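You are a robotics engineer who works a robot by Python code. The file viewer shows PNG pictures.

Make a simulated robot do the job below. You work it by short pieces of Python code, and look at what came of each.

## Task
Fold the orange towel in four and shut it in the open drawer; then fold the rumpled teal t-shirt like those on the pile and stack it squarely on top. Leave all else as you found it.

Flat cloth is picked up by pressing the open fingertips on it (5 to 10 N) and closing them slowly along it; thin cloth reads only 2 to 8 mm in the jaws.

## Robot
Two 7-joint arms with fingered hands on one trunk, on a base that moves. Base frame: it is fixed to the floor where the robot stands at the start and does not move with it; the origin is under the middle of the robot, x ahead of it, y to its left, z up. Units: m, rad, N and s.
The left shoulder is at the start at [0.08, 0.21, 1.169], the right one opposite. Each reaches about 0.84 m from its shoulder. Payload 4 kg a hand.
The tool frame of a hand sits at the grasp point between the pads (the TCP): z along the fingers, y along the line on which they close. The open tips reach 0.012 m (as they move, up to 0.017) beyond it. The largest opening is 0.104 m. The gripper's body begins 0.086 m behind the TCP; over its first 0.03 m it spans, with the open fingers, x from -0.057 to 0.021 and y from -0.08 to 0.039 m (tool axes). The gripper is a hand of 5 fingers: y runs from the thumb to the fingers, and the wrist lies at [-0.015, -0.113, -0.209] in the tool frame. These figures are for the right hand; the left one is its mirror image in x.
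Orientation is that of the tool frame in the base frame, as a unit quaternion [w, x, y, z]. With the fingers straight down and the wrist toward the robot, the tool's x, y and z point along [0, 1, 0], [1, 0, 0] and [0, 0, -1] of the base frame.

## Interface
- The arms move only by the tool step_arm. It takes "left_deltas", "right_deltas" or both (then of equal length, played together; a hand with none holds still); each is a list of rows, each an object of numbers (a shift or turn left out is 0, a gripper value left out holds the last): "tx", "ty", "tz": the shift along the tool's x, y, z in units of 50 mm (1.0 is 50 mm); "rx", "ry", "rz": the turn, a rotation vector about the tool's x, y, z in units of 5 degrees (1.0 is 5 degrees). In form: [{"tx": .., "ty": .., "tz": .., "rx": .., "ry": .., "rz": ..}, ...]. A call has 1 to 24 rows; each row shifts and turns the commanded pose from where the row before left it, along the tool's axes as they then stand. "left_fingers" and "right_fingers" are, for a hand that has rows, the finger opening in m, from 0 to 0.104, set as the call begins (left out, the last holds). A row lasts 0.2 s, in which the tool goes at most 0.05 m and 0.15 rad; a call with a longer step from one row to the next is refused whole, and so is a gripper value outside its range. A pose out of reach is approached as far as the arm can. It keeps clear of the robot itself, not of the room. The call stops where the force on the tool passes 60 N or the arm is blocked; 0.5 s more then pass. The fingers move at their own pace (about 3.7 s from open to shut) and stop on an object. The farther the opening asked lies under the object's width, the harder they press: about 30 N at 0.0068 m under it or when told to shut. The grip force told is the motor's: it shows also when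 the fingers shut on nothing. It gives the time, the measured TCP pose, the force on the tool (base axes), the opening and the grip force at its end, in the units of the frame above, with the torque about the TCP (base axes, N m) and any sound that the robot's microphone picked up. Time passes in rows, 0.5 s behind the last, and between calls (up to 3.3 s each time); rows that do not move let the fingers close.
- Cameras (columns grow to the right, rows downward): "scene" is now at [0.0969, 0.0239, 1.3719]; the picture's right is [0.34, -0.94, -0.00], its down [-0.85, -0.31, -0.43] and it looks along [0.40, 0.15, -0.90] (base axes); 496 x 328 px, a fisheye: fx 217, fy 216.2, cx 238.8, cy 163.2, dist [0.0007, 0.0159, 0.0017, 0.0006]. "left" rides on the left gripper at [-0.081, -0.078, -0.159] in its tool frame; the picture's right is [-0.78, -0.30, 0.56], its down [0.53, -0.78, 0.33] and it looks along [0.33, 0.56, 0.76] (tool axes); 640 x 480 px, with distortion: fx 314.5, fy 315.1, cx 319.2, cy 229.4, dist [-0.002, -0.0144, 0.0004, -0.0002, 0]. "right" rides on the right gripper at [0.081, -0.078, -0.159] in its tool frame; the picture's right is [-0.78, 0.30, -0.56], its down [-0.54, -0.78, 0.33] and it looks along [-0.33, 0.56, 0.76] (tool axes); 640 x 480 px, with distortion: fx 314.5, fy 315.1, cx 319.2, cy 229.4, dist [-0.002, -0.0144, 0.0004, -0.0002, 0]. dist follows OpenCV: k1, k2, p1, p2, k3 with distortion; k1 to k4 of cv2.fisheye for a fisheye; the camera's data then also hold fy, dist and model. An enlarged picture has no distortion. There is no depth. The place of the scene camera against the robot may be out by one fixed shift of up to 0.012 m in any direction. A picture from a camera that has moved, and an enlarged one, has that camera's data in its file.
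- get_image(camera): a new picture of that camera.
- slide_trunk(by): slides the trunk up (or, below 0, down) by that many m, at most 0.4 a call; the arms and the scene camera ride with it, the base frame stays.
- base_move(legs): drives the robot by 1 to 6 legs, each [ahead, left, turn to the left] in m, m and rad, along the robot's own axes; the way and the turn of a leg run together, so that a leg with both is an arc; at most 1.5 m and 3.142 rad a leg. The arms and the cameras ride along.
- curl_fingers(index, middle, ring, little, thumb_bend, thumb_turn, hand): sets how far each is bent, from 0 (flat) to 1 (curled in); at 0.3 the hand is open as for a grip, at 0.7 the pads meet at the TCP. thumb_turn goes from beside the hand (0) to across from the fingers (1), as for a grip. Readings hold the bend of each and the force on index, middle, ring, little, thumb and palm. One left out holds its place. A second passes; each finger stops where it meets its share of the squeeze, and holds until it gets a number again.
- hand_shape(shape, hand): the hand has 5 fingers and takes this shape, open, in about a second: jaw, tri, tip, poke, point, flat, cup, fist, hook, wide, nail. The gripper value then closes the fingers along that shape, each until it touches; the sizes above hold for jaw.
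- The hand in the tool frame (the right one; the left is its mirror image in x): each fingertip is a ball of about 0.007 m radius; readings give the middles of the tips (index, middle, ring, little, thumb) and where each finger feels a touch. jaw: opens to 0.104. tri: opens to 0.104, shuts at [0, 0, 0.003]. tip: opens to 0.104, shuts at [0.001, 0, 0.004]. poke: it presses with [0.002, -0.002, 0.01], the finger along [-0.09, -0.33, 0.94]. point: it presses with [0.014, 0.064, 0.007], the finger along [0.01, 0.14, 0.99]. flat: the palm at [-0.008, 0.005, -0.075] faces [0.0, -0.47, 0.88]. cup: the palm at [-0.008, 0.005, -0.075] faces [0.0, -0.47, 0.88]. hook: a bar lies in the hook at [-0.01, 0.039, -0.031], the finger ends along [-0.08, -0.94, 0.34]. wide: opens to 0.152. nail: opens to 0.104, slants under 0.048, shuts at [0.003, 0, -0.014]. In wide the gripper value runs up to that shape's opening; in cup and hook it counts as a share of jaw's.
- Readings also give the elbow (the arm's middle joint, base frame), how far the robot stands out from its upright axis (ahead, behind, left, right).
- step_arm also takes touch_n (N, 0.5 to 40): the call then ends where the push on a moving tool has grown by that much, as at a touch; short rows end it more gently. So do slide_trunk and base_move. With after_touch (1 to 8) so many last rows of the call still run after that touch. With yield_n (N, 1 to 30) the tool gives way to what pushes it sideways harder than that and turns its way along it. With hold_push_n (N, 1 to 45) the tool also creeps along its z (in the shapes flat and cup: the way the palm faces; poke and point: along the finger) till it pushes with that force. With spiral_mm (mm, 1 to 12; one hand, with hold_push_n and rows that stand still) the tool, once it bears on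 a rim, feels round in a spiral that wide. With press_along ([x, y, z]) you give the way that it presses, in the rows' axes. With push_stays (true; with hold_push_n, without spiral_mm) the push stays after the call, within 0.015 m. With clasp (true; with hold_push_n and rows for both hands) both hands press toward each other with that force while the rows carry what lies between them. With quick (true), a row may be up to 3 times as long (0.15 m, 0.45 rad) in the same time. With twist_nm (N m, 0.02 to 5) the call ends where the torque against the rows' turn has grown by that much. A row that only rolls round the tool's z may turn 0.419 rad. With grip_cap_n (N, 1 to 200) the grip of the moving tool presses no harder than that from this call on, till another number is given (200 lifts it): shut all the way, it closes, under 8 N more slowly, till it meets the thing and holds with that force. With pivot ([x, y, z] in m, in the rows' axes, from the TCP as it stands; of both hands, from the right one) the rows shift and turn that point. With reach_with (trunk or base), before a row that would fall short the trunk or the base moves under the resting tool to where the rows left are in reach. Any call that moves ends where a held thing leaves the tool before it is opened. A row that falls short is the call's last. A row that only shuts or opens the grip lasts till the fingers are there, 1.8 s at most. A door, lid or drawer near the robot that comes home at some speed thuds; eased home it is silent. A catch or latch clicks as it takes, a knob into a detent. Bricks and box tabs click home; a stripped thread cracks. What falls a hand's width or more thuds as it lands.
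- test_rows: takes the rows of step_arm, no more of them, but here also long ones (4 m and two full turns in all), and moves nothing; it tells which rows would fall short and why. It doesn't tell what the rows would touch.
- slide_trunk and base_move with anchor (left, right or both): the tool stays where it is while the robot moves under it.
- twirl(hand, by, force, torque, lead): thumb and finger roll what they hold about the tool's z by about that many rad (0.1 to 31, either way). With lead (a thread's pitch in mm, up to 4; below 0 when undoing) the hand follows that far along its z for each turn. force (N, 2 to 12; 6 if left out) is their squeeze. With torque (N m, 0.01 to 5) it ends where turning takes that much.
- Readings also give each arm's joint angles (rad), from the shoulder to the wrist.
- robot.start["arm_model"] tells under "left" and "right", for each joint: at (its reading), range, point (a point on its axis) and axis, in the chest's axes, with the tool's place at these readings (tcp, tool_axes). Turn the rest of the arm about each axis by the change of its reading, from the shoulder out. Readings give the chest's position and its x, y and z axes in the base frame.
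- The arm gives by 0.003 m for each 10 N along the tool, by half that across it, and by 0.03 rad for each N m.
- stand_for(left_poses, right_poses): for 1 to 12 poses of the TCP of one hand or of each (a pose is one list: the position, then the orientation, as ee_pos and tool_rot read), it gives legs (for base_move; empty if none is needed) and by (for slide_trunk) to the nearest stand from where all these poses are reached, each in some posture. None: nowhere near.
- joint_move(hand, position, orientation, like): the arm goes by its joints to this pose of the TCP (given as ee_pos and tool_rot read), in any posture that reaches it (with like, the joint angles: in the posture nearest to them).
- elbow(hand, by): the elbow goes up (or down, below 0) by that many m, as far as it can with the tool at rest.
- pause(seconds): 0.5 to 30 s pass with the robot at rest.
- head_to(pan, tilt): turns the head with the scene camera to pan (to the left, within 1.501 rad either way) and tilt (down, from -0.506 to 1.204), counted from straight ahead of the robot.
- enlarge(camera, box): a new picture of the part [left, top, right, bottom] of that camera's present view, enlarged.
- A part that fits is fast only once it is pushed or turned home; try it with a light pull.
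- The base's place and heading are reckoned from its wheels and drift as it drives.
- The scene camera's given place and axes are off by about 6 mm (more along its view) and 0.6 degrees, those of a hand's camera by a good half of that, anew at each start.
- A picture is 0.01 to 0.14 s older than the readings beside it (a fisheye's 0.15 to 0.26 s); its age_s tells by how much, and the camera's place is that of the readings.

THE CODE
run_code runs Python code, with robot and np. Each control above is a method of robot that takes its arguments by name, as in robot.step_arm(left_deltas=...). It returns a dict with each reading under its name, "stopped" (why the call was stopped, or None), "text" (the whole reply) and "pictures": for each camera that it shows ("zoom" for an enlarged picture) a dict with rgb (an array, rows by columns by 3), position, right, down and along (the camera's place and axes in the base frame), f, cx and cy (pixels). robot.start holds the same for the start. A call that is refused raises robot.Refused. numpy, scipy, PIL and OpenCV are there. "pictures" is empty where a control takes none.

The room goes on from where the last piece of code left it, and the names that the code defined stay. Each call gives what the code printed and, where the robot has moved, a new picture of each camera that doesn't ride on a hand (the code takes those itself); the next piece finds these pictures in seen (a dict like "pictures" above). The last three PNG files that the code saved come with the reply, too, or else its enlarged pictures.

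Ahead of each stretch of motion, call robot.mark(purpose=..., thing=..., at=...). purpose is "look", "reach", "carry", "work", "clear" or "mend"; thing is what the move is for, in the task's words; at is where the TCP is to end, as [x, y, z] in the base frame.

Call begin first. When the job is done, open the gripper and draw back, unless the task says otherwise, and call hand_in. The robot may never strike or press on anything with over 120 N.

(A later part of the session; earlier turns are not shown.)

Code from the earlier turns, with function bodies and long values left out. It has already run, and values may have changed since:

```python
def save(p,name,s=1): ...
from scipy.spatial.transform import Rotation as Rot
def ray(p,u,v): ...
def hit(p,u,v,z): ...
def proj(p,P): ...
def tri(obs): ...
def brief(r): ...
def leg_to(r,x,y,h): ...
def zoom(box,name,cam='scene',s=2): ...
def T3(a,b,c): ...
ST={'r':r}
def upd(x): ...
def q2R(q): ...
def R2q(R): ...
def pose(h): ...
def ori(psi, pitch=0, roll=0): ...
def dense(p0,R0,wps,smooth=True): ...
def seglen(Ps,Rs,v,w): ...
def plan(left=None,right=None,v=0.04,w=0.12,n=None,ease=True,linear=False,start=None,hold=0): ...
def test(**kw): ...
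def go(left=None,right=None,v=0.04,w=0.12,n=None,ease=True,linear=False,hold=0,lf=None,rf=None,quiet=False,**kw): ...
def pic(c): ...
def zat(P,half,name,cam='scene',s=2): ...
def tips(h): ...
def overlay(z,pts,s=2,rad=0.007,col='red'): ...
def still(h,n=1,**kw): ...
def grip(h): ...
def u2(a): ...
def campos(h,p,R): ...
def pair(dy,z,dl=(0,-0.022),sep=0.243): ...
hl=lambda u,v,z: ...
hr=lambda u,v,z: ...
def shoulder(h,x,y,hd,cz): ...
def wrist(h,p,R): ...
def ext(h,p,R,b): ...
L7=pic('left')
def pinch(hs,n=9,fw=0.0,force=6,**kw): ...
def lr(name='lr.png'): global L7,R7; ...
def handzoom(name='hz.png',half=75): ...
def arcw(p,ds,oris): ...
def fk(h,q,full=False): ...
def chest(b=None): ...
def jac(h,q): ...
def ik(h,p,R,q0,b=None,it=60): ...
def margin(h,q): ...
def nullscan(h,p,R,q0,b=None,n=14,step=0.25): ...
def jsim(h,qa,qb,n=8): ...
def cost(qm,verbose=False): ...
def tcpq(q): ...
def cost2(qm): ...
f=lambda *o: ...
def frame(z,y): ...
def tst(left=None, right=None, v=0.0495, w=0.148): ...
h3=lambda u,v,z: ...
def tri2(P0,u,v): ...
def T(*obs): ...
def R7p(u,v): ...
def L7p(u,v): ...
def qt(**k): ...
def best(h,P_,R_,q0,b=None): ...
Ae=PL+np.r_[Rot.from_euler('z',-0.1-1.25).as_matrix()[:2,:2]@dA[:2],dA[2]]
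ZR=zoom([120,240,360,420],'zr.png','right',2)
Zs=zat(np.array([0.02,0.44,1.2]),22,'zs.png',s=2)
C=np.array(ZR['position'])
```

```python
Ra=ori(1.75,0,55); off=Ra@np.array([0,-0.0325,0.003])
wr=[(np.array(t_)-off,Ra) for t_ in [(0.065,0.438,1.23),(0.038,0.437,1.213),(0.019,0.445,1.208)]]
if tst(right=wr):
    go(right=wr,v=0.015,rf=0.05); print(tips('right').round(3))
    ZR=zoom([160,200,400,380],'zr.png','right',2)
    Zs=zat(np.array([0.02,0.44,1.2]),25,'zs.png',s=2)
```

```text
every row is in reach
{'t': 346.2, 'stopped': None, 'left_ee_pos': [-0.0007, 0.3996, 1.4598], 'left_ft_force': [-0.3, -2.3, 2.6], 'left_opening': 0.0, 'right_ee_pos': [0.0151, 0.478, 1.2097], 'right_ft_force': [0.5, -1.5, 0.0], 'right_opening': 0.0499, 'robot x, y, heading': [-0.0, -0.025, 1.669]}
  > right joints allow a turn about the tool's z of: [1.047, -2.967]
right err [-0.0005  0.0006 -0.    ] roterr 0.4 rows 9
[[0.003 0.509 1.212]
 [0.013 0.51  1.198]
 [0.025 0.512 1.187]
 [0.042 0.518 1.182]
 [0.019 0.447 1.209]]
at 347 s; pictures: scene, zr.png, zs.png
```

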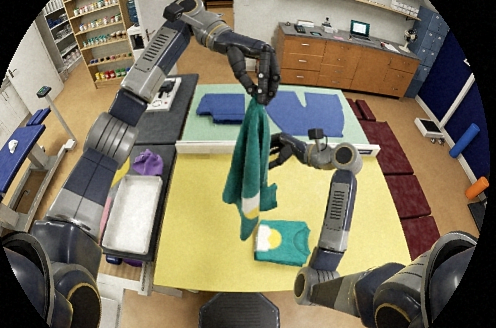

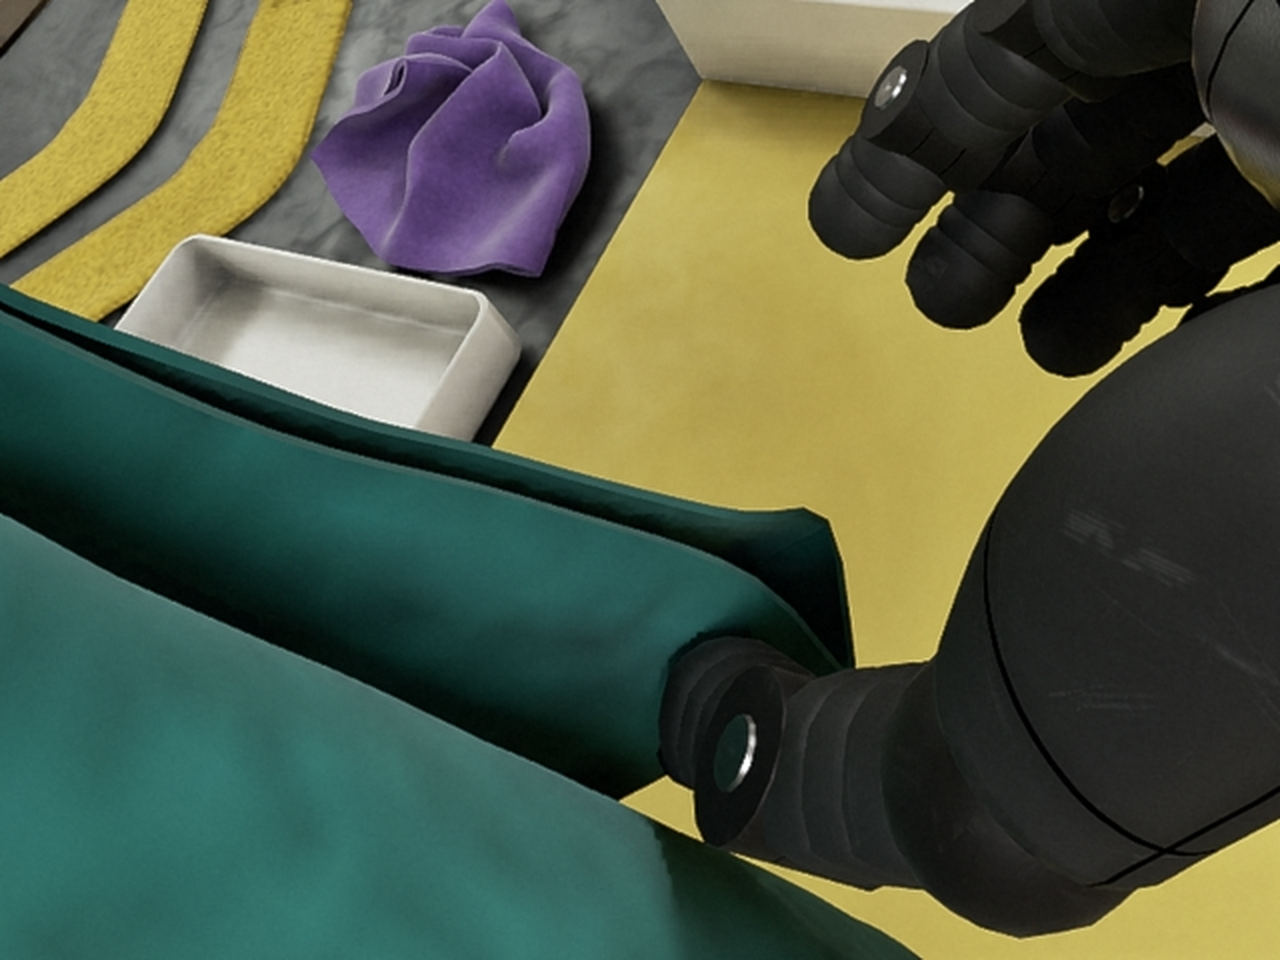

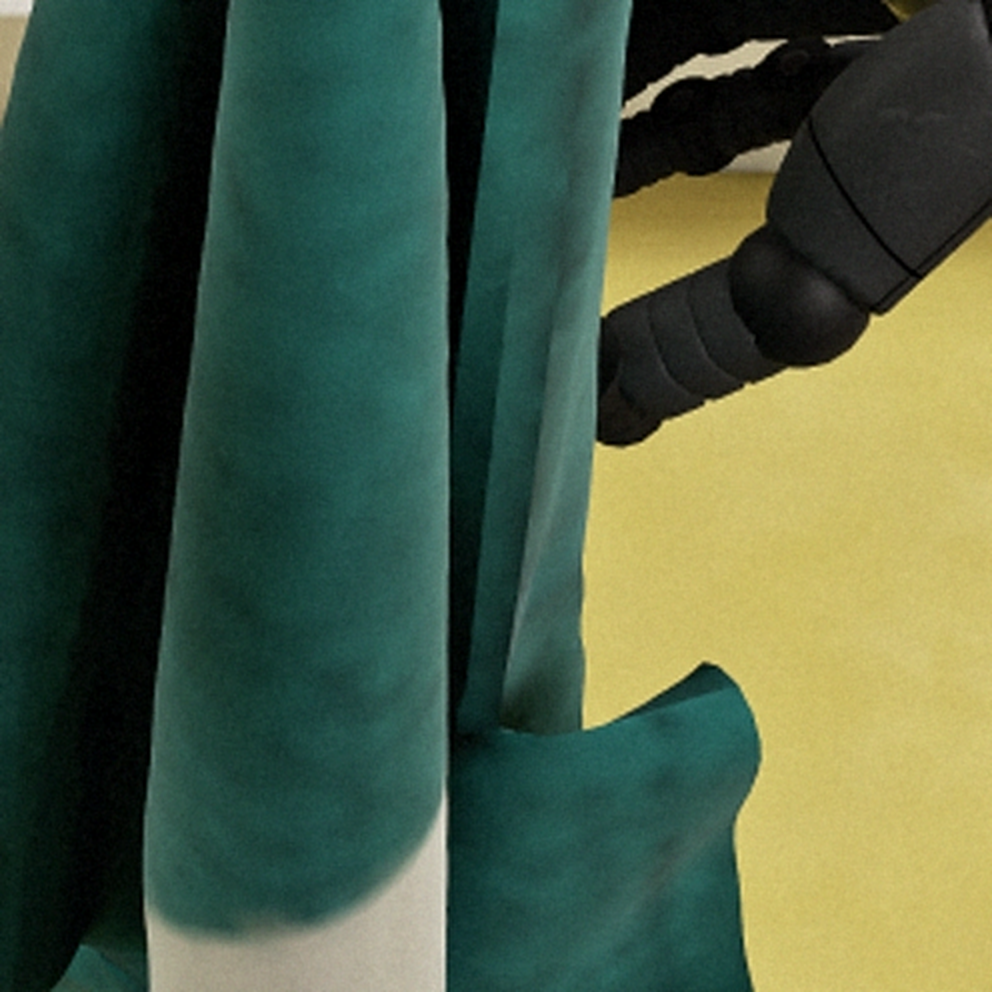

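```python
p,R=pose('right')
go(right=[(p-0.02*Ra[:,1]+np.array([-0.007,0,0.001]),Ra)],n=8,ease=False,rf=0.0,hold=2)
ZR=zoom([160,200,400,380],'zr.png','right',2)
```

```text
{'t': 349.2, 'stopped': None, 'left_ee_pos': [-0.0007, 0.3997, 1.4597], 'left_ft_force': [-0.2, -2.1, 2.6], 'left_opening': 0.0, 'right_ee_pos': [0.012, 0.4586, 1.2103], 'right_ft_force': [-1.0, 0.9, -0.5], 'right_opening': 0.0, 'robot x, y, heading': [-0.0, -0.025, 1.669]}
  > right joints allow a turn about the tool's z of: [1.047, -3.142]
right err [ 0.0003  0.0003 -0.0004] roterr 0.2 rows 10
at 350 s; pictures: scene, zr.png
```

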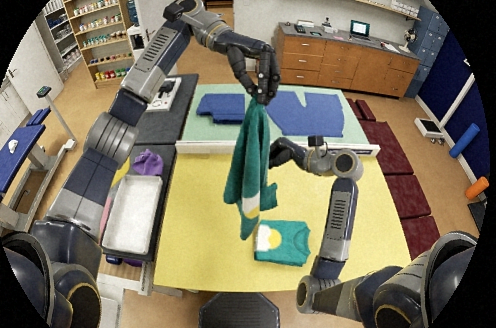

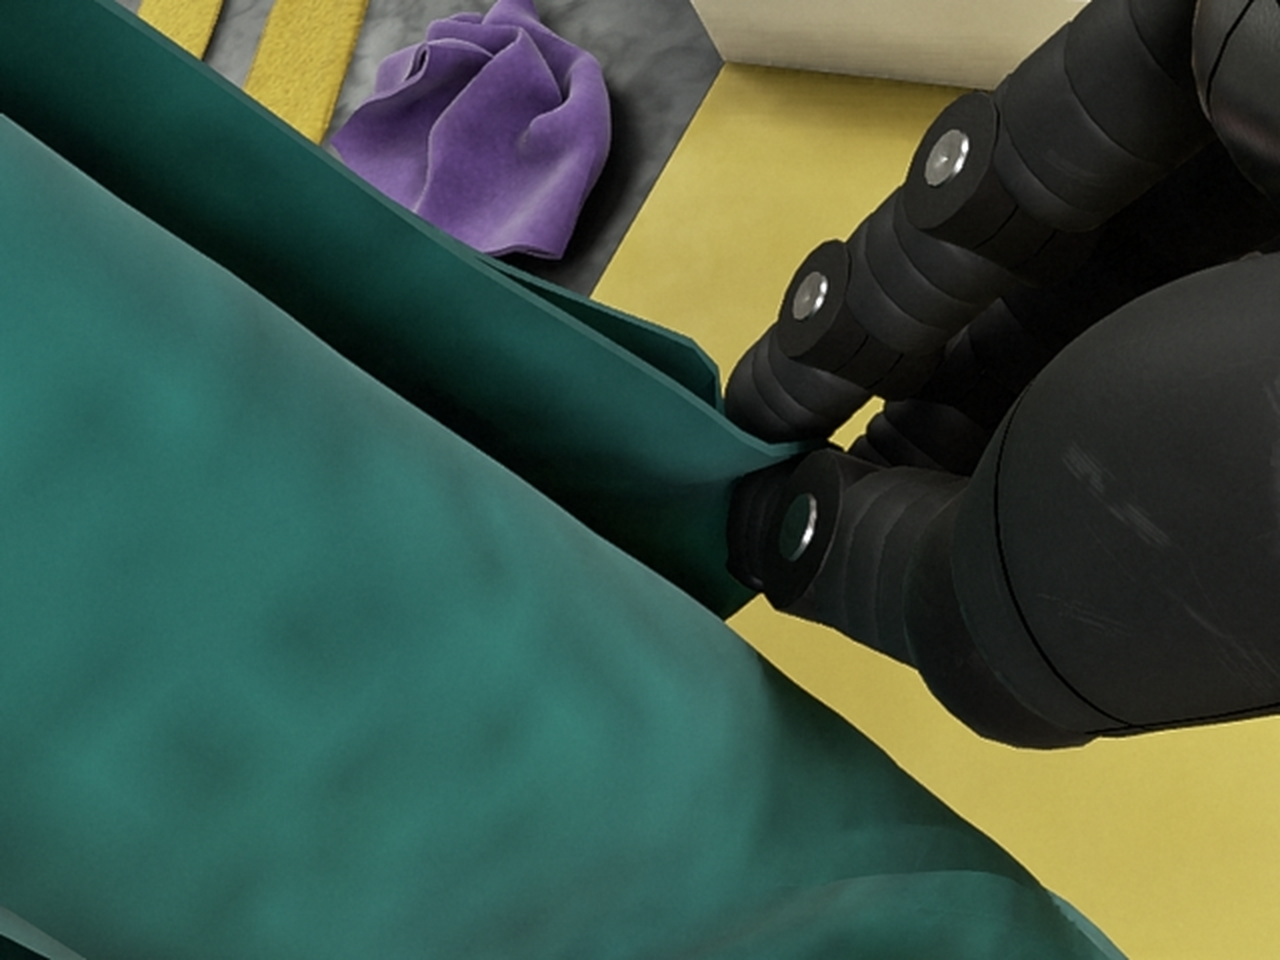

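```python
wl=[(np.array([-0.04,0.41,1.45]),ori(0.0,28,-28)),(np.array([-0.10,0.42,1.38]),ori(0.15,35,-20))]
wr=[(np.array([0.085,0.47,1.27]),ori(1.75,5,45)),(np.array([0.135,0.45,1.38]),ori(1.75,12,25))]
if tst(left=wl,right=wr):
    robot.mark(purpose='work',thing='teal t-shirt',at=[0.135,0.45,1.38])
    x=go(left=wl,right=wr,v=0.025); print(np.round(x['left_joint angles'],2),np.round(x['right_joint angles'],2))
```

```text
every row is in reach
{'t': 353.7, 'stopped': None, 'left_ee_pos': [-0.1005, 0.419, 1.3798], 'left_ft_force': [1.6, -2.2, 1.2], 'left_opening': 0.0, 'right_ee_pos': [0.1355, 0.449, 1.3797], 'right_ft_force': [-2.8, 0.7, -2.7], 'right_opening': 0.0, 'robot x, y, heading': [-0.0, -0.025, 1.669]}
  > left joints allow a turn about the tool's z of: [0.873, -3.316]
  > right joints allow a turn about the tool's z of: [1.745, -2.967]
left err [-0.0005 -0.001  -0.0002] roterr 0.1 rows 11
right err [ 0.0005 -0.001  -0.0003] roterr 0.2 rows 11
[ 0.51  1.05 -0.66  1.33  2.   -1.68 -0.71] [ 0.39  0.82 -0.05  2.11  0.78 -2.01  0.38]
at 354 s; pictures: scene
```

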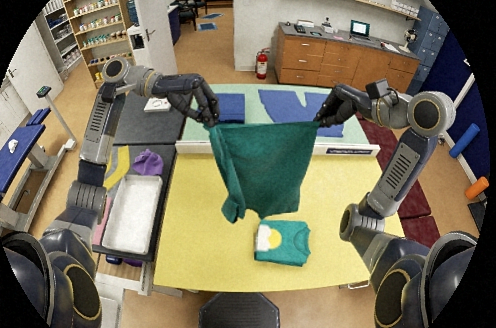

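```python
Zs=zat(np.array([0.02,0.43,1.2]),95,'zs.png',s=2)
lr()
```

```text
at 358 s; pictures: zs.png, lr.png
```

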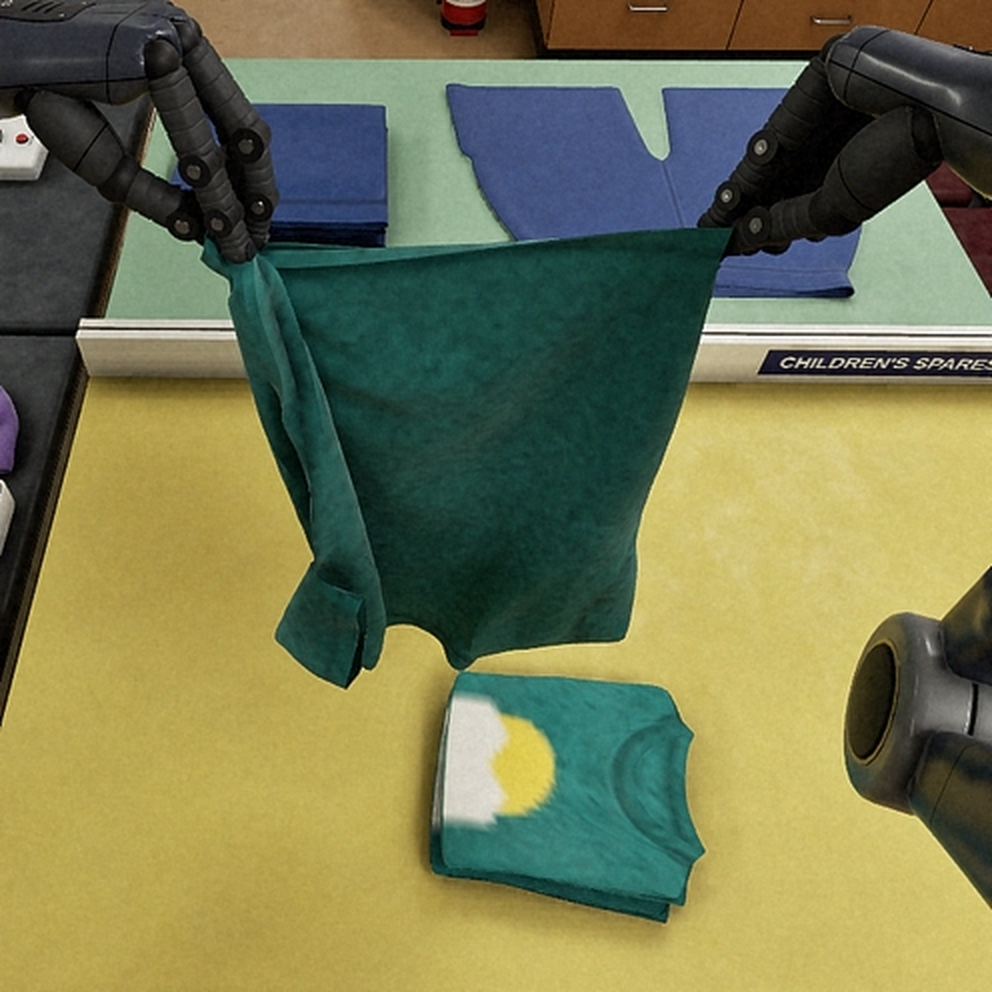

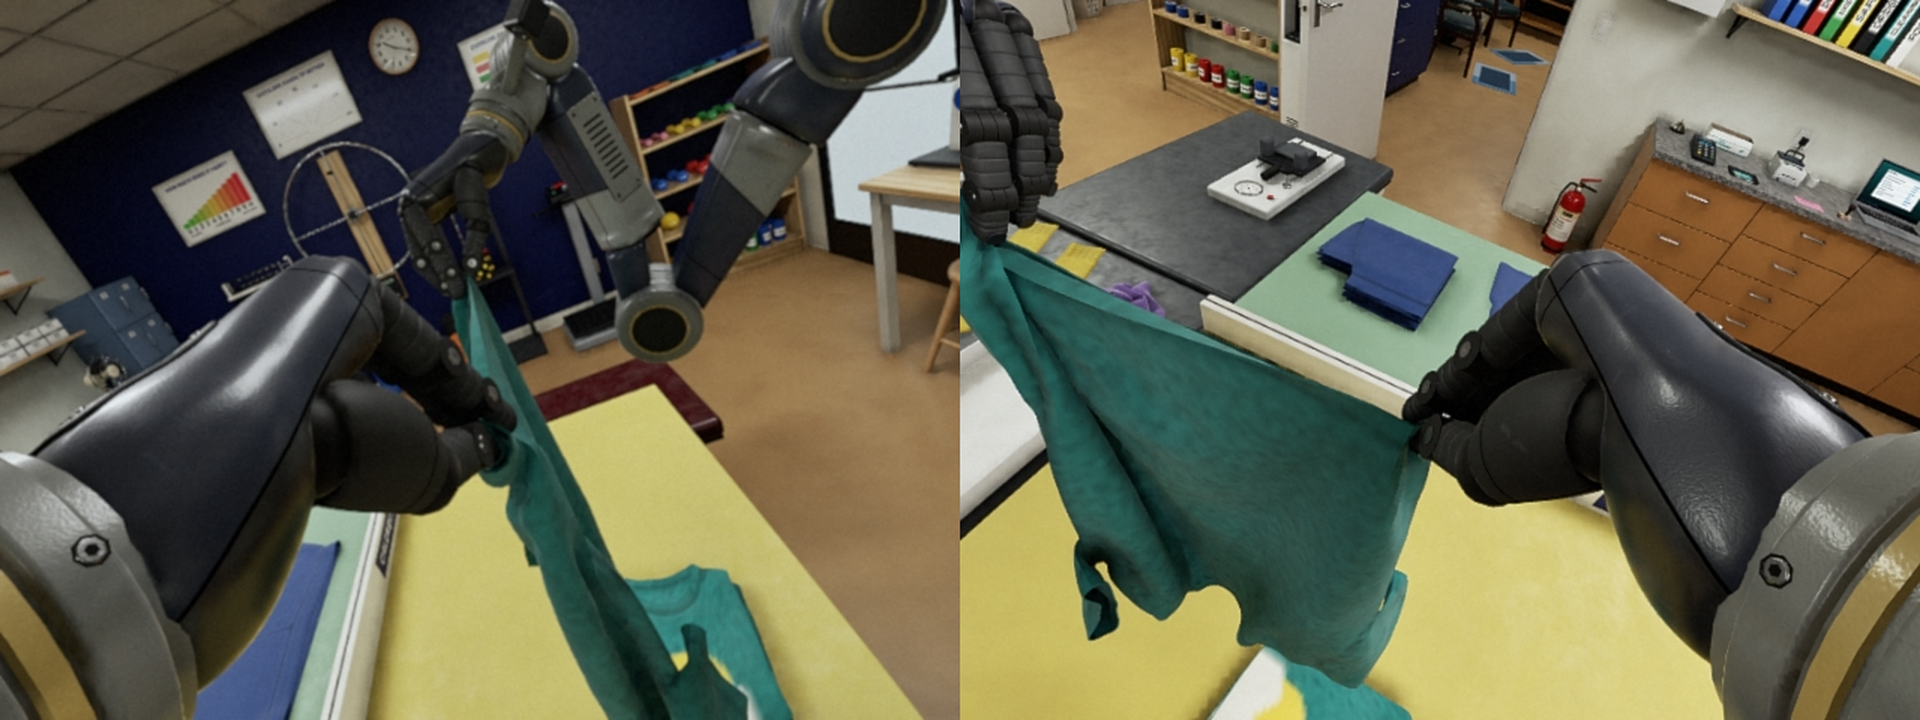

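```python
pl,Rl=pose('left'); pr,Rr=pose('right')
print('collar',T((Zs,462,670),R7p(1248,645)),'R shoulder',T((Zs,625,640),R7p(1352,687)),'L cuff',T((Zs,346,687),R7p(1093,640)))
print('R sleeve',T(L7p(531,563),R7p(1407,575)))
for ang in (30,45,60,80):
    RL=Rl@Rot.from_euler('z',ang,degrees=True).as_matrix()
    for PL in (np.array([-0.09,0.40,1.37]),np.array([-0.07,0.36,1.37])):
        print(ang,PL,qt(left=[(PL,RL)])[0],best('left',PL,RL,np.array(ST['r']['left_joint angles']))[:2])
for psi,pi_,ro in [(1.0,10,25),(0.7,10,25),(0.7,0,40),(0.4,0,40)]:
    PR=np.array([0.135,0.48,1.37]); RR=ori(psi,pi_,ro)
    print(psi,pi_,ro,qt(right=[(PR,RR)])[0],best('right',PR,RR,np.array(ST['r']['right_joint angles']))[:2])
```

```text
collar (array([0.0431, 0.4164, 0.9422]), [0.0007, 0.0007]) R shoulder (array([0.1581, 0.4213, 1.0167]), [0.0015, 0.0015]) L cuff (array([-0.0441,  0.3472,  1.053 ]), [0.0012, 0.0012])
R sleeve (array([0.155 , 0.518 , 1.0287]), [0.0084, 0.0084])
30 [-0.09  0.4   1.37] True (np.float64(0.31), array([ 0.56,  1.3 , -1.14,  1.16,  2.5 , -1.7 , -1.37]))
30 [-0.07  0.36  1.37] True (np.float64(0.4), array([ 0.62,  1.24, -1.13,  1.38,  2.47, -1.6 , -1.27]))
45 [-0.09  0.4   1.37] True (np.float64(0.19), array([ 0.5 ,  1.44, -1.31,  1.05,  2.67, -1.81, -1.68]))
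45 [-0.07  0.36  1.37] True (np.float64(0.26), array([ 0.53,  1.28, -1.13,  1.27,  2.51, -1.75, -1.51]))
60 [-0.09  0.4   1.37] True (np.float64(0.06), array([ 0.43,  1.57, -1.5 ,  0.95,  2.8 , -1.93, -2.  ]))
60 [-0.07  0.36  1.37] True (np.float64(0.18), array([ 0.49,  1.44, -1.3 ,  1.19,  2.65, -1.83, -1.82]))
80 [-0.09  0.4   1.37] False (np.float64(-0.05), array([ 0.32,  1.71, -1.7 ,  0.86,  2.87, -2.06, -2.4 ]))
80 [-0.07  0.36  1.37] True (np.float64(0.06), array([ 0.4 ,  1.6 , -1.47,  1.1 ,  2.73, -1.95, -2.21]))
1.0 10 25 True (np.float64(0.33), array([ 0.91,  1.6 , -1.25,  2.16,  0.85, -1.68,  1.89]))
0.7 10 25 True (np.float64(0.36), array([-0.94,  0.97,  0.68,  2.08, -1.13, -1.65,  0.48]))
0.7 0 40 True (np.float64(0.36), array([-0.95,  1.03,  0.87,  2.2 , -0.88, -1.64,  0.49]))
0.4 0 40 True (np.float64(0.45), array([-1.07,  0.99,  0.8 ,  2.11, -1.21, -1.55,  0.88]))
at 358 s; pictures: scene
```

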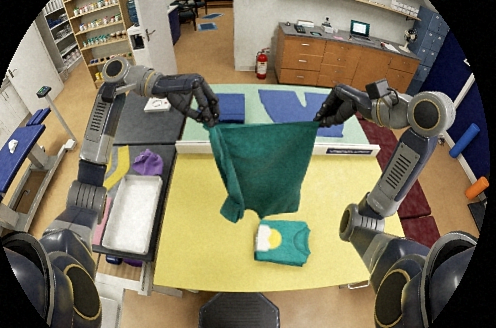

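```python
def rob(a,l,z,b=None):
    x0,y0,h0=(b or ST['r']['robot x, y, heading'])[:3]
    return np.array([x0+a*np.cos(h0)-l*np.sin(h0),y0+a*np.sin(h0)+l*np.cos(h0),z])
RL=Rl@Rot.from_euler('z',28,degrees=True).as_matrix()
PL=rob(0.42,0.07,1.37); PR=rob(0.52,-0.14,1.37); print(np.linalg.norm(PL-PR),np.linalg.norm(pl-pr))
RR=ori(1.1,15,25)
t=test(left=[(PL,RL)],right=[(PR,RR)],v=0.02,w=0.09)
if 'every row is in reach' in t['text']:
    robot.mark(purpose='carry',thing='teal t-shirt',at=[0.645,0.30,1.25])
    x=go(left=[(PL,RL)],right=[(PR,RR)],v=0.02,w=0.09); print(np.round(x['left_joint angles'],2),np.round(x['right_joint angles'],2))
```

```text
0.23259406699226023 0.23789915930914934
9 rows: every row is in reach
left fingertips at the last pose, as now bent (base frame): [[-0.109, 0.378, 1.369], [-0.098, 0.392, 1.37], [-0.098, 0.412, 1.37], [-0.099, 0.427, 1.381], [-0.11, 0.39, 1.367]]
right fingertips at the last pose, as now bent (base frame): [[0.082, 0.512, 1.371], [0.095, 0.501, 1.363], [0.112, 0.497, 1.359], [0.129, 0.489, 1.364], [0.086, 0.503, 1.368]]
{'t': 359.9, 'stopped': None, 'left_ee_pos': [-0.1113, 0.387, 1.37], 'left_ft_force': [0.1, -3.4, 1.5], 'left_opening': 0.0, 'right_ee_pos': [0.0883, 0.5058, 1.3706], 'right_ft_force': [0.9, -0.9, -1.5], 'right_opening': 0.0, 'robot x, y, heading': [-0.0, -0.025, 1.669]}
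  > left joints allow a turn about the tool's z of: [0.698, -3.84]
  > right joints allow a turn about the tool's z of: [0.175, -4.363]
left err [-0.0005  0.0009  0.    ] roterr 0.2 rows 9
right err [-0.     -0.0004  0.0006] roterr 0.2 rows 9
[ 0.48  1.07 -0.7   1.24  2.17 -1.9  -1.14] [ 0.18  0.84 -0.52  2.09 -0.06 -1.94  0.99]
at 360 s; pictures: scene
```

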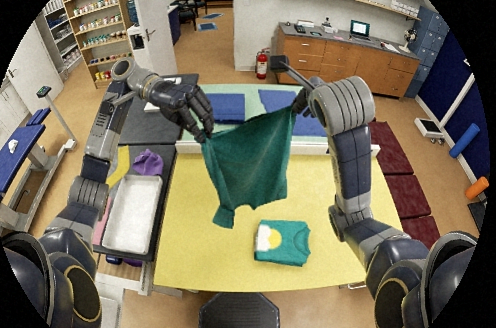

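```python
Zs=zat(np.array([0.02,0.43,1.2]),95,'zs.png',s=2)
lr()
```

```text
at 362 s; pictures: zs.png, lr.png
```

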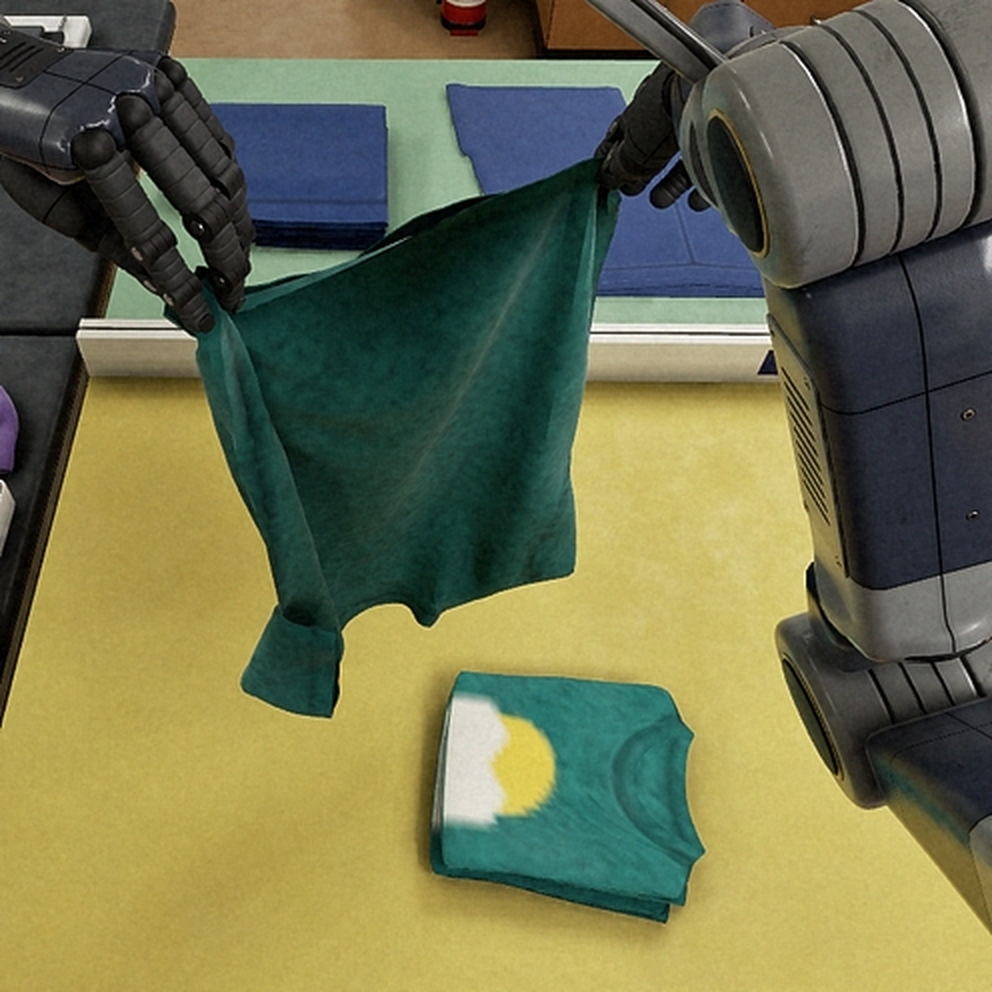

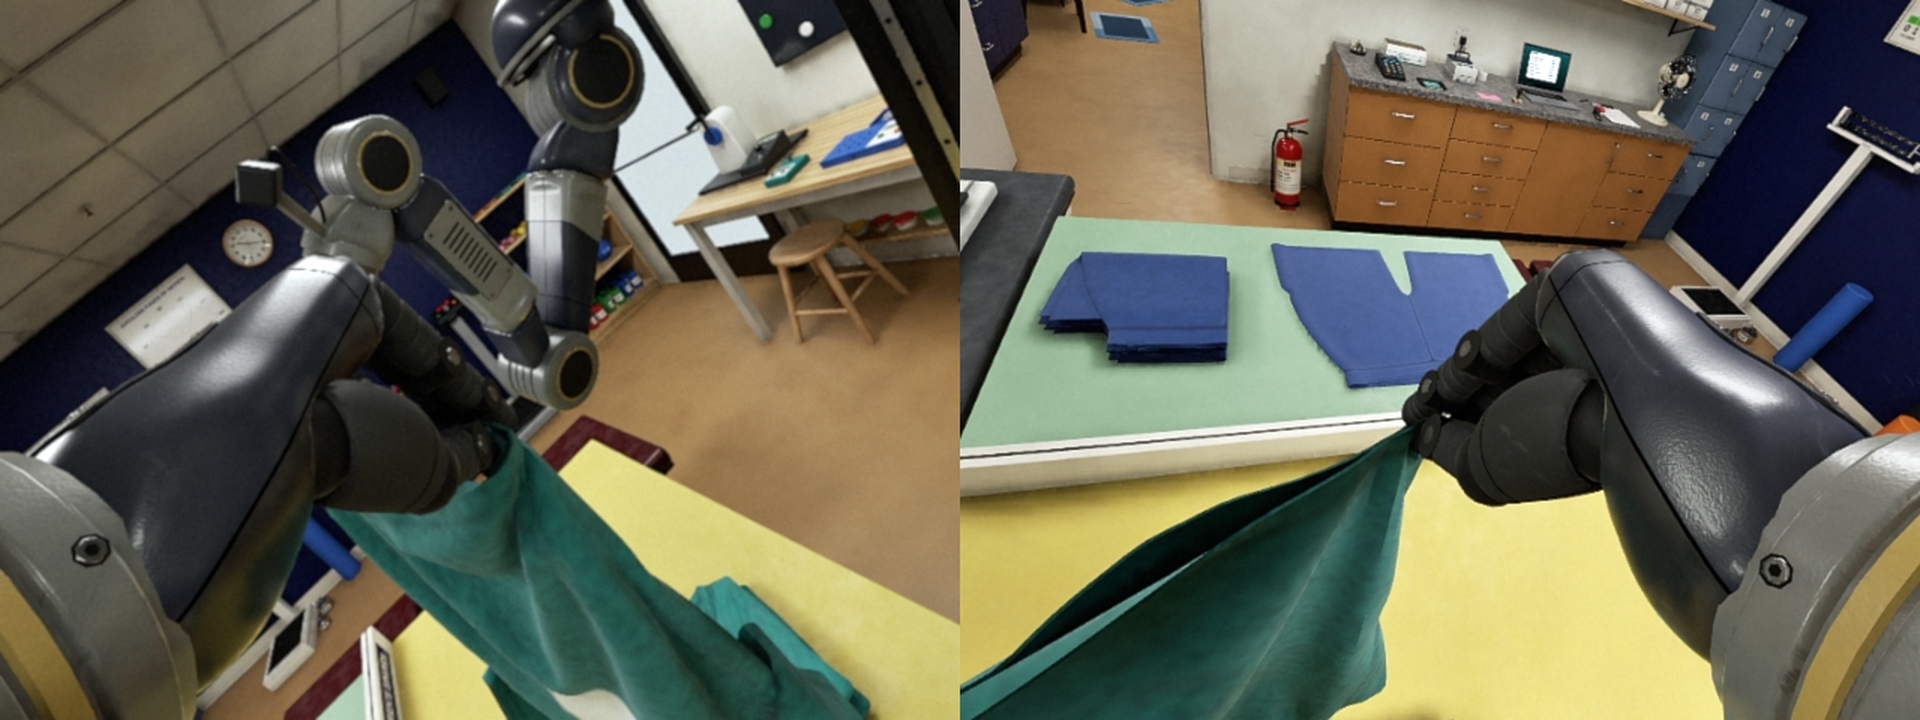

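```python
leg=leg_to(ST['r'],0.29,-0.16,1.13); print(leg)
x=upd(robot.base_move(legs=[leg])); brief(x)
x=upd(robot.slide_trunk(by=-0.10)); brief(x)
```

```text
[-0.08461137987381753, -0.3125373827709085, -0.5390000000000001]
{'t': 364.8, 'stopped': None, 'left_ee_pos': [0.4158, 0.2484, 1.3707], 'left_ft_force': [-2.9, -2.6, 0.0], 'left_opening': 0.0, 'right_ee_pos': [0.6482, 0.249, 1.371], 'right_ft_force': [-1.4, -0.8, 1.1], 'right_opening': 0.0, 'robot x, y, heading': [0.3008, -0.1609, 1.126]}
{'t': 366.9, 'stopped': None, 'left_ee_pos': [0.4137, 0.2495, 1.2713], 'left_ft_force': [-1.4, -4.1, 0.4], 'left_opening': 0.0, 'right_ee_pos': [0.6465, 0.2507, 1.2717], 'right_ft_force': [-0.1, -1.1, -0.8], 'right_opening': 0.0, 'robot x, y, heading': [0.3008, -0.1608, 1.126]}
at 367 s; pictures: scene
```

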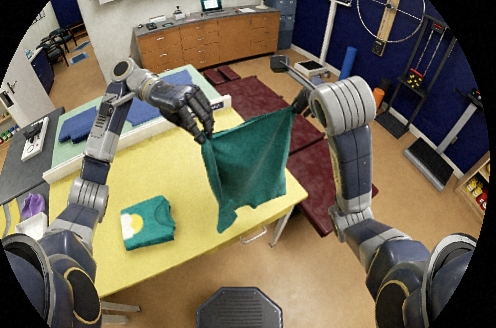

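```python
pl,Rl=pose('left'); pr,Rr=pose('right'); m=(pl+pr)/2; print(pl,pr,ST['r']['chest position'])
Zs=zat(m-[0,0,0.25],90,'zs.png',s=2)
lr()
```

```text
[0.4137 0.2495 1.2713] [0.6465 0.2507 1.2717] [0.2998, -0.1581, 1.3593]
at 373 s; pictures: zs.png, lr.png
```

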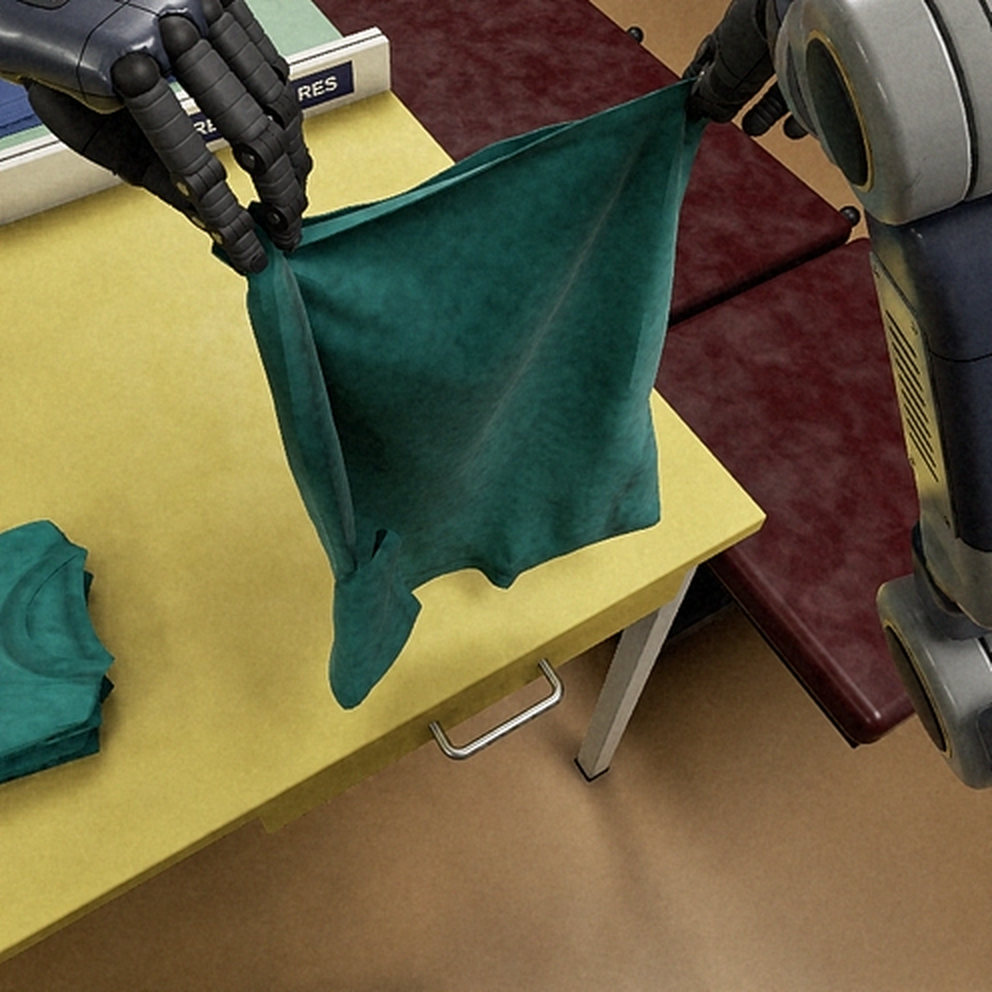

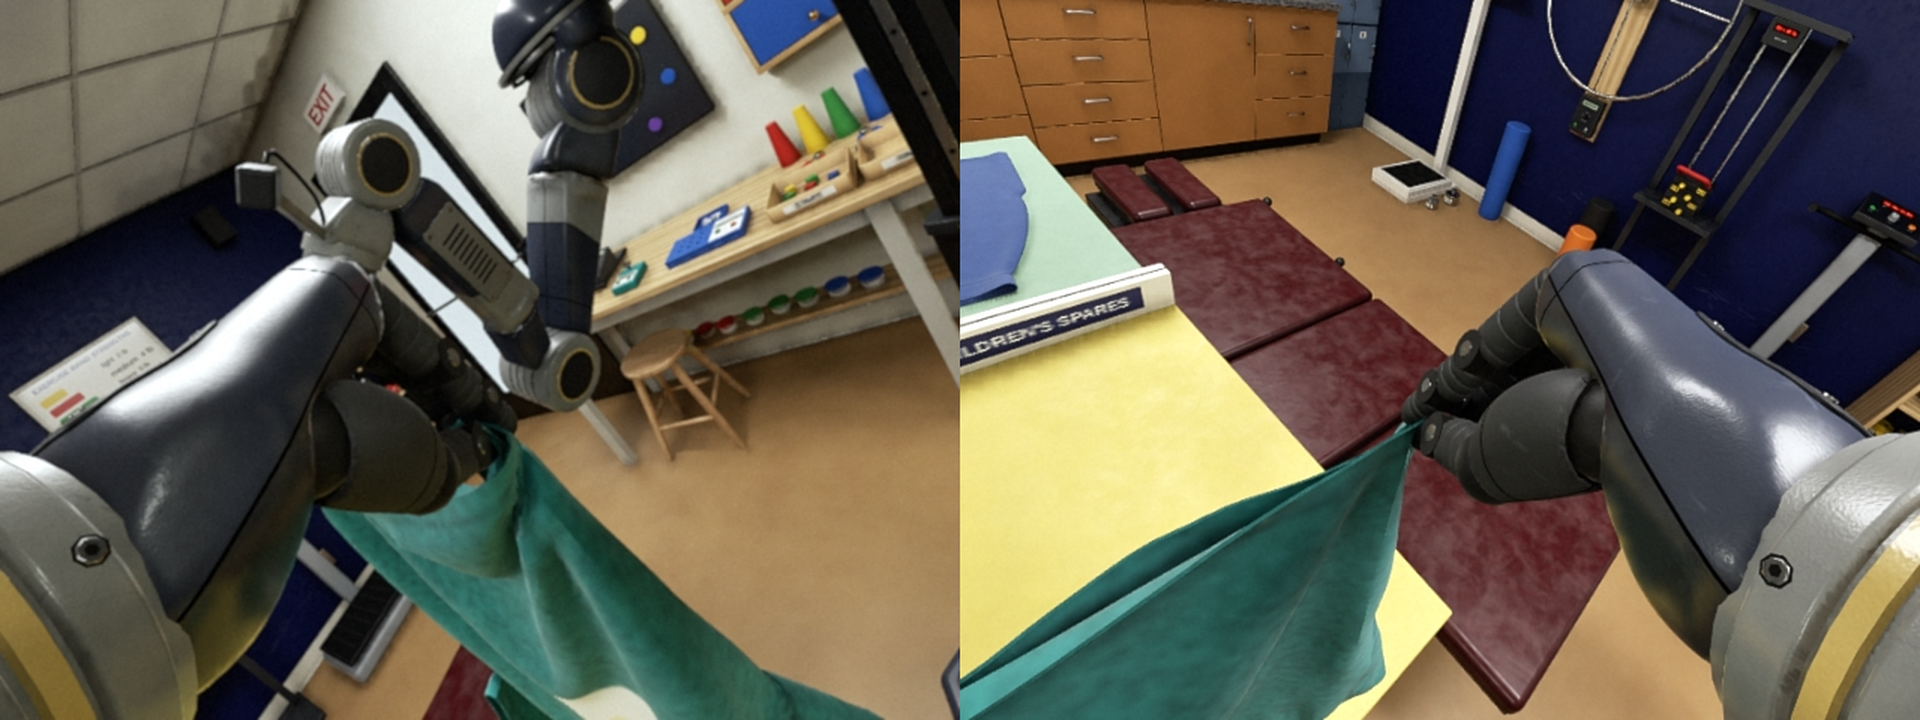

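```python
print([hit(L7,488/1.5,690/1.5,z).round(3) for z in (0.92,0.95,0.98,1.0)])
print('R shoulder',T((Zs,658,523),R7p(1385,677)),'underarm',T((Zs,650,400),R7p(1372,605)))
print('collar',[hit(Zs,506/2,587/2,z).round(3) for z in (0.82,0.835,0.85)])
ZL=zoom([280,380,440,480],'zl.png','left',2)
```

```text
[array([0.775, 0.273, 0.92 ]), array([0.738, 0.278, 0.95 ]), array([0.701, 0.283, 0.98 ]), array([0.676, 0.286, 1.   ])]
R shoulder (array([0.6738, 0.2167, 0.8949]), [0.0013, 0.0013]) underarm (array([0.668 , 0.2561, 1.0085]), [0.0006, 0.0006])
collar [array([0.564, 0.25 , 0.82 ]), array([0.56 , 0.244, 0.835]), array([0.556, 0.238, 0.85 ])]
at 373 s; pictures: zl.png
```

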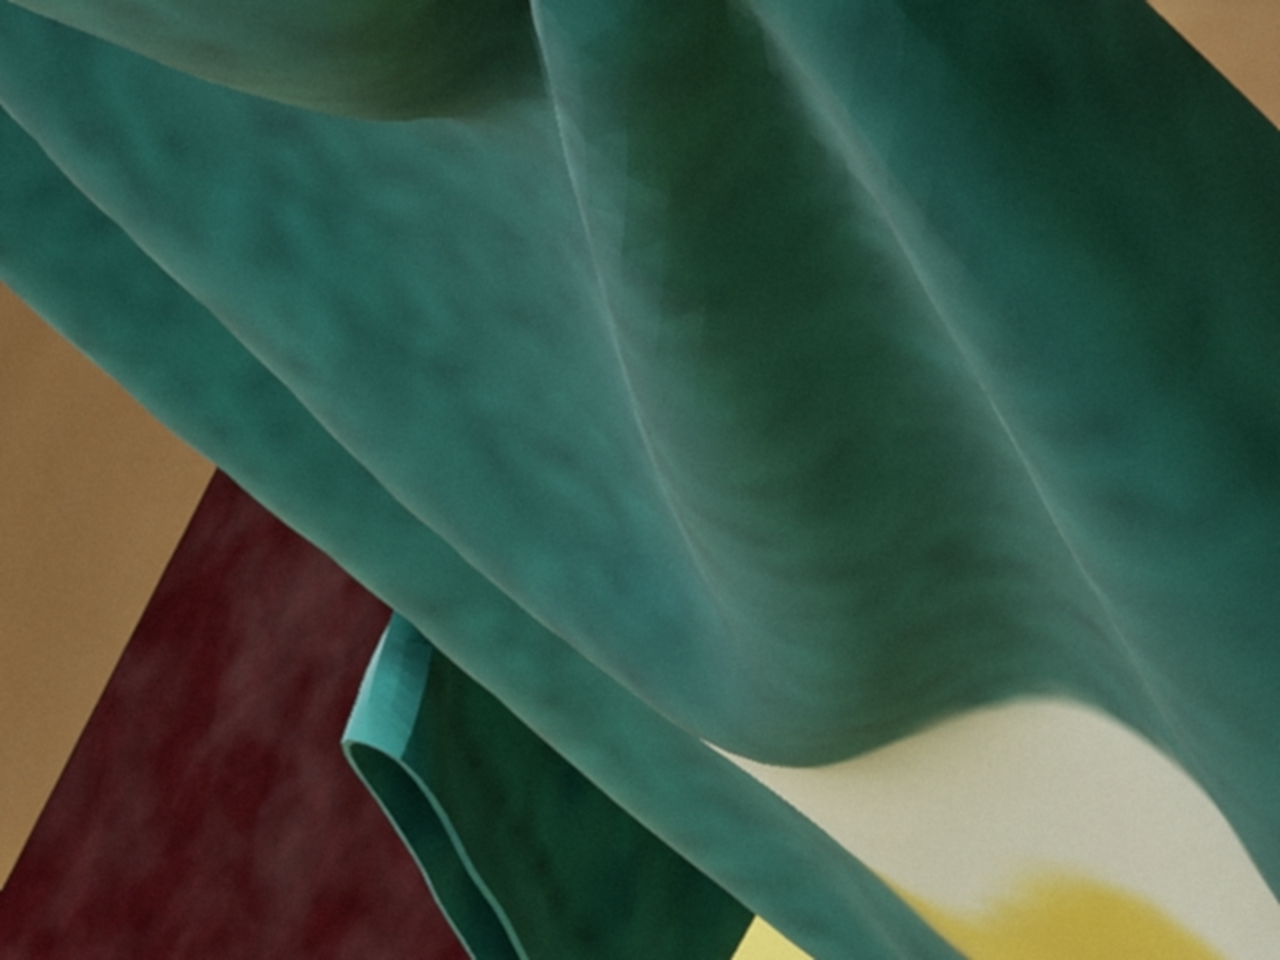

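```python
def rz(a): return Rot.from_euler('z',a).as_matrix()
def tz(deg): return Rot.from_euler('z',deg,degrees=True).as_matrix()
print(wrist('left',pl,Rl)-pl, wrist('right',pr,Rr)-pr)
hx=np.array([0.116,0.004,0])
def pairs(lst): 
    return [(np.array(m)-hx*k,Rl_) for m,k,Rl_,Rr_ in lst],[(np.array(m)+hx*k,Rr_) for m,k,Rl_,Rr_ in lst]
R1=ori(1.3,12,40)
st1=[((0.545,0.265,1.247),1,Rl,Rr),((0.56,0.32,1.215),1,Rl@tz(-4),ori(1.0,13,33)),((0.555,0.365,1.17),1,Rl@tz(-10),R1)]
st2=[((0.51,0.415,1.115),1,Rl@tz(-12),R1),((0.495,0.48,1.05),1,Rl@tz(-22),ori(1.4,12,35)),((0.495,0.56,0.975),1,Rl@tz(-50),ori(1.5,15,30)),((0.50,0.69,0.835),1,Rl@tz(-85),ori(1.6,22,20))]
b1=(0.3008,-0.1608,1.126,1.359); b2=(0.41,0.0,1.33,1.359); b3=(0.41,0.0,1.33,1.25)
for h,i in(('left',0),('right',1)):
    q=np.array(ST['r'][h+'_joint angles'])
    for b,lst in((b1,st1),(b2,st1[-1:]+st2[:2]),(b3,st2[1:])):
        for P_,R_ in pairs(lst)[i]:
            q,e,el=ik(h,P_,R_,q,b); bb=best(h,P_,R_,q,b); print(h,b[3],P_.round(2),ext(h,P_,R_,b),q.round(2),round(e,3),round(margin(h,q).min(),2),bb[0])
```

```text
[-0.1119395   0.19026913  0.08911905] [-0.0784259  -0.169374    0.14777288]
left 1.359 [0.43 0.26 1.25] 0.481 [ 0.44  1.07 -0.71  1.14  2.13 -1.91 -1.24] 0.0 0.1 0.3
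left 1.359 [0.44 0.32 1.22] 0.534 [ 0.36  1.15 -0.73  0.8   2.07 -1.95 -1.41] 0.0 0.06 0.21
left 1.359 [0.44 0.36 1.17] 0.572 [ 0.31  1.22 -0.75  0.46  2.01 -1.98 -1.59] 0.0 0.03 0.14
left 1.359 [0.44 0.36 1.17] 0.433 [ 0.54  0.79 -0.82  1.39  2.03 -1.92 -1.19] 0.0 0.09 0.37
left 1.359 [0.39 0.41 1.12] 0.487 [ 0.58  0.82 -0.83  1.1   1.95 -2.05 -1.43] 0.0 -0.04 0.26
left 1.359 [0.38 0.48 1.05] 0.557 [ 0.48  0.95 -0.84  0.61  1.86 -2.02 -1.67] 0.0 -0.01 0.19
left 1.25 [0.38 0.48 1.05] 0.524 [ 0.53  1.02 -0.75  0.87  1.98 -2.06 -1.32] 0.0 -0.05 0.17
left 1.25 [0.38 0.56 0.98] 0.574 [ 0.44  1.11 -0.78  0.44  1.84 -1.84 -1.3 ] 0.0 0.16 0.29
left 1.25 [0.38 0.69 0.84] 0.678 [ 0.1   1.27 -0.8  -0.36  1.93 -1.51 -1.32] 0.125 -0.39 -9
right 1.359 [0.66 0.27 1.25] 0.286 [ 0.21  0.77 -0.53  2.01 -0.07 -1.79  0.98] 0.0 0.21 0.51
right 1.359 [0.68 0.32 1.22] 0.357 [ 0.38  0.73 -0.41  1.73  0.55 -1.36  0.53] 0.0 0.65 0.84
right 1.359 [0.67 0.37 1.17] 0.452 [ 0.37  0.81 -0.38  1.3   1.01 -1.21  0.09] 0.0 0.8 1.11
right 1.359 [0.67 0.37 1.17] 0.226 [ 0.78  0.17 -0.34  2.23  0.9  -1.58  0.2 ] 0.0 0.34 0.34
right 1.359 [0.63 0.42 1.12] 0.264 [ 0.63  0.06 -0.47  2.09  0.7  -1.28  0.17] 0.0 0.47 0.47
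right 1.359 [0.61 0.48 1.05] 0.349 [ 0.53  0.2  -0.56  1.76  0.68 -1.05  0.09] 0.0 0.8 0.8
right 1.25 [0.61 0.48 1.05] 0.309 [ 0.48  0.45 -0.54  1.92  0.67 -1.32  0.39] 0.0 0.65 0.65
right 1.25 [0.61 0.56 0.98] 0.406 [ 0.39  0.53 -0.58  1.51  0.73 -1.    0.14] 0.0 1.0 1.05
right 1.25 [0.62 0.69 0.84] 0.57 [ 0.06  0.85 -0.6   0.49  1.45 -0.39 -0.76] 0.0 0.45 0.45
at 373 s; pictures: none, as the robot has not moved
```

```python
st1=[((0.55,0.27,1.245),1,Rl,Rr),((0.565,0.325,1.215),1,Rl@tz(-6),ori(0.9,13,33)),((0.545,0.37,1.165),1,Rl@tz(-14),ori(1.1,12,40))]
wl,wr=pairs(st1)
t=test(left=wl,right=wr,v=0.018)
if 'every row is in reach' in t['text']:
    robot.mark(purpose='work',thing='teal t-shirt',at=[0.62,0.69,0.835])
    x=go(left=wl,right=wr,v=0.018)
    Zs=zat(np.array([0.55,0.33,0.92]),75,'zs.png',s=2)
    lr()
```

```text
12 rows: every row is in reach
left fingertips at the last pose, as now bent (base frame): [[0.428, 0.358, 1.163], [0.444, 0.366, 1.161], [0.45, 0.385, 1.159], [0.456, 0.401, 1.168], [0.432, 0.368, 1.161]]
right fingertips at the last pose, as now bent (base frame): [[0.655, 0.38, 1.167], [0.667, 0.37, 1.155], [0.682, 0.367, 1.147], [0.7, 0.36, 1.147], [0.658, 0.372, 1.163]]
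{'t': 376.7, 'stopped': None, 'left_ee_pos': [0.4298, 0.3661, 1.164], 'left_ft_force': [-2.1, -1.6, 1.9], 'left_opening': 0.0, 'right_ee_pos': [0.6613, 0.374, 1.164], 'right_ft_force': [-0.9, 0.1, 2.4], 'right_opening': 0.0, 'robot x, y, heading': [0.3008, -0.1609, 1.126]}
  > left joints allow a turn about the tool's z of: [0.175, -3.84]
  > right joints allow a turn about the tool's z of: [2.443, -1.92]
left err [ 0.0008  0.0001 -0.001 ] roterr 0.1 rows 12
right err [ 0.0003  0.     -0.001 ] roterr 0.5 rows 12
at 378 s; pictures: scene, zs.png, lr.png
```

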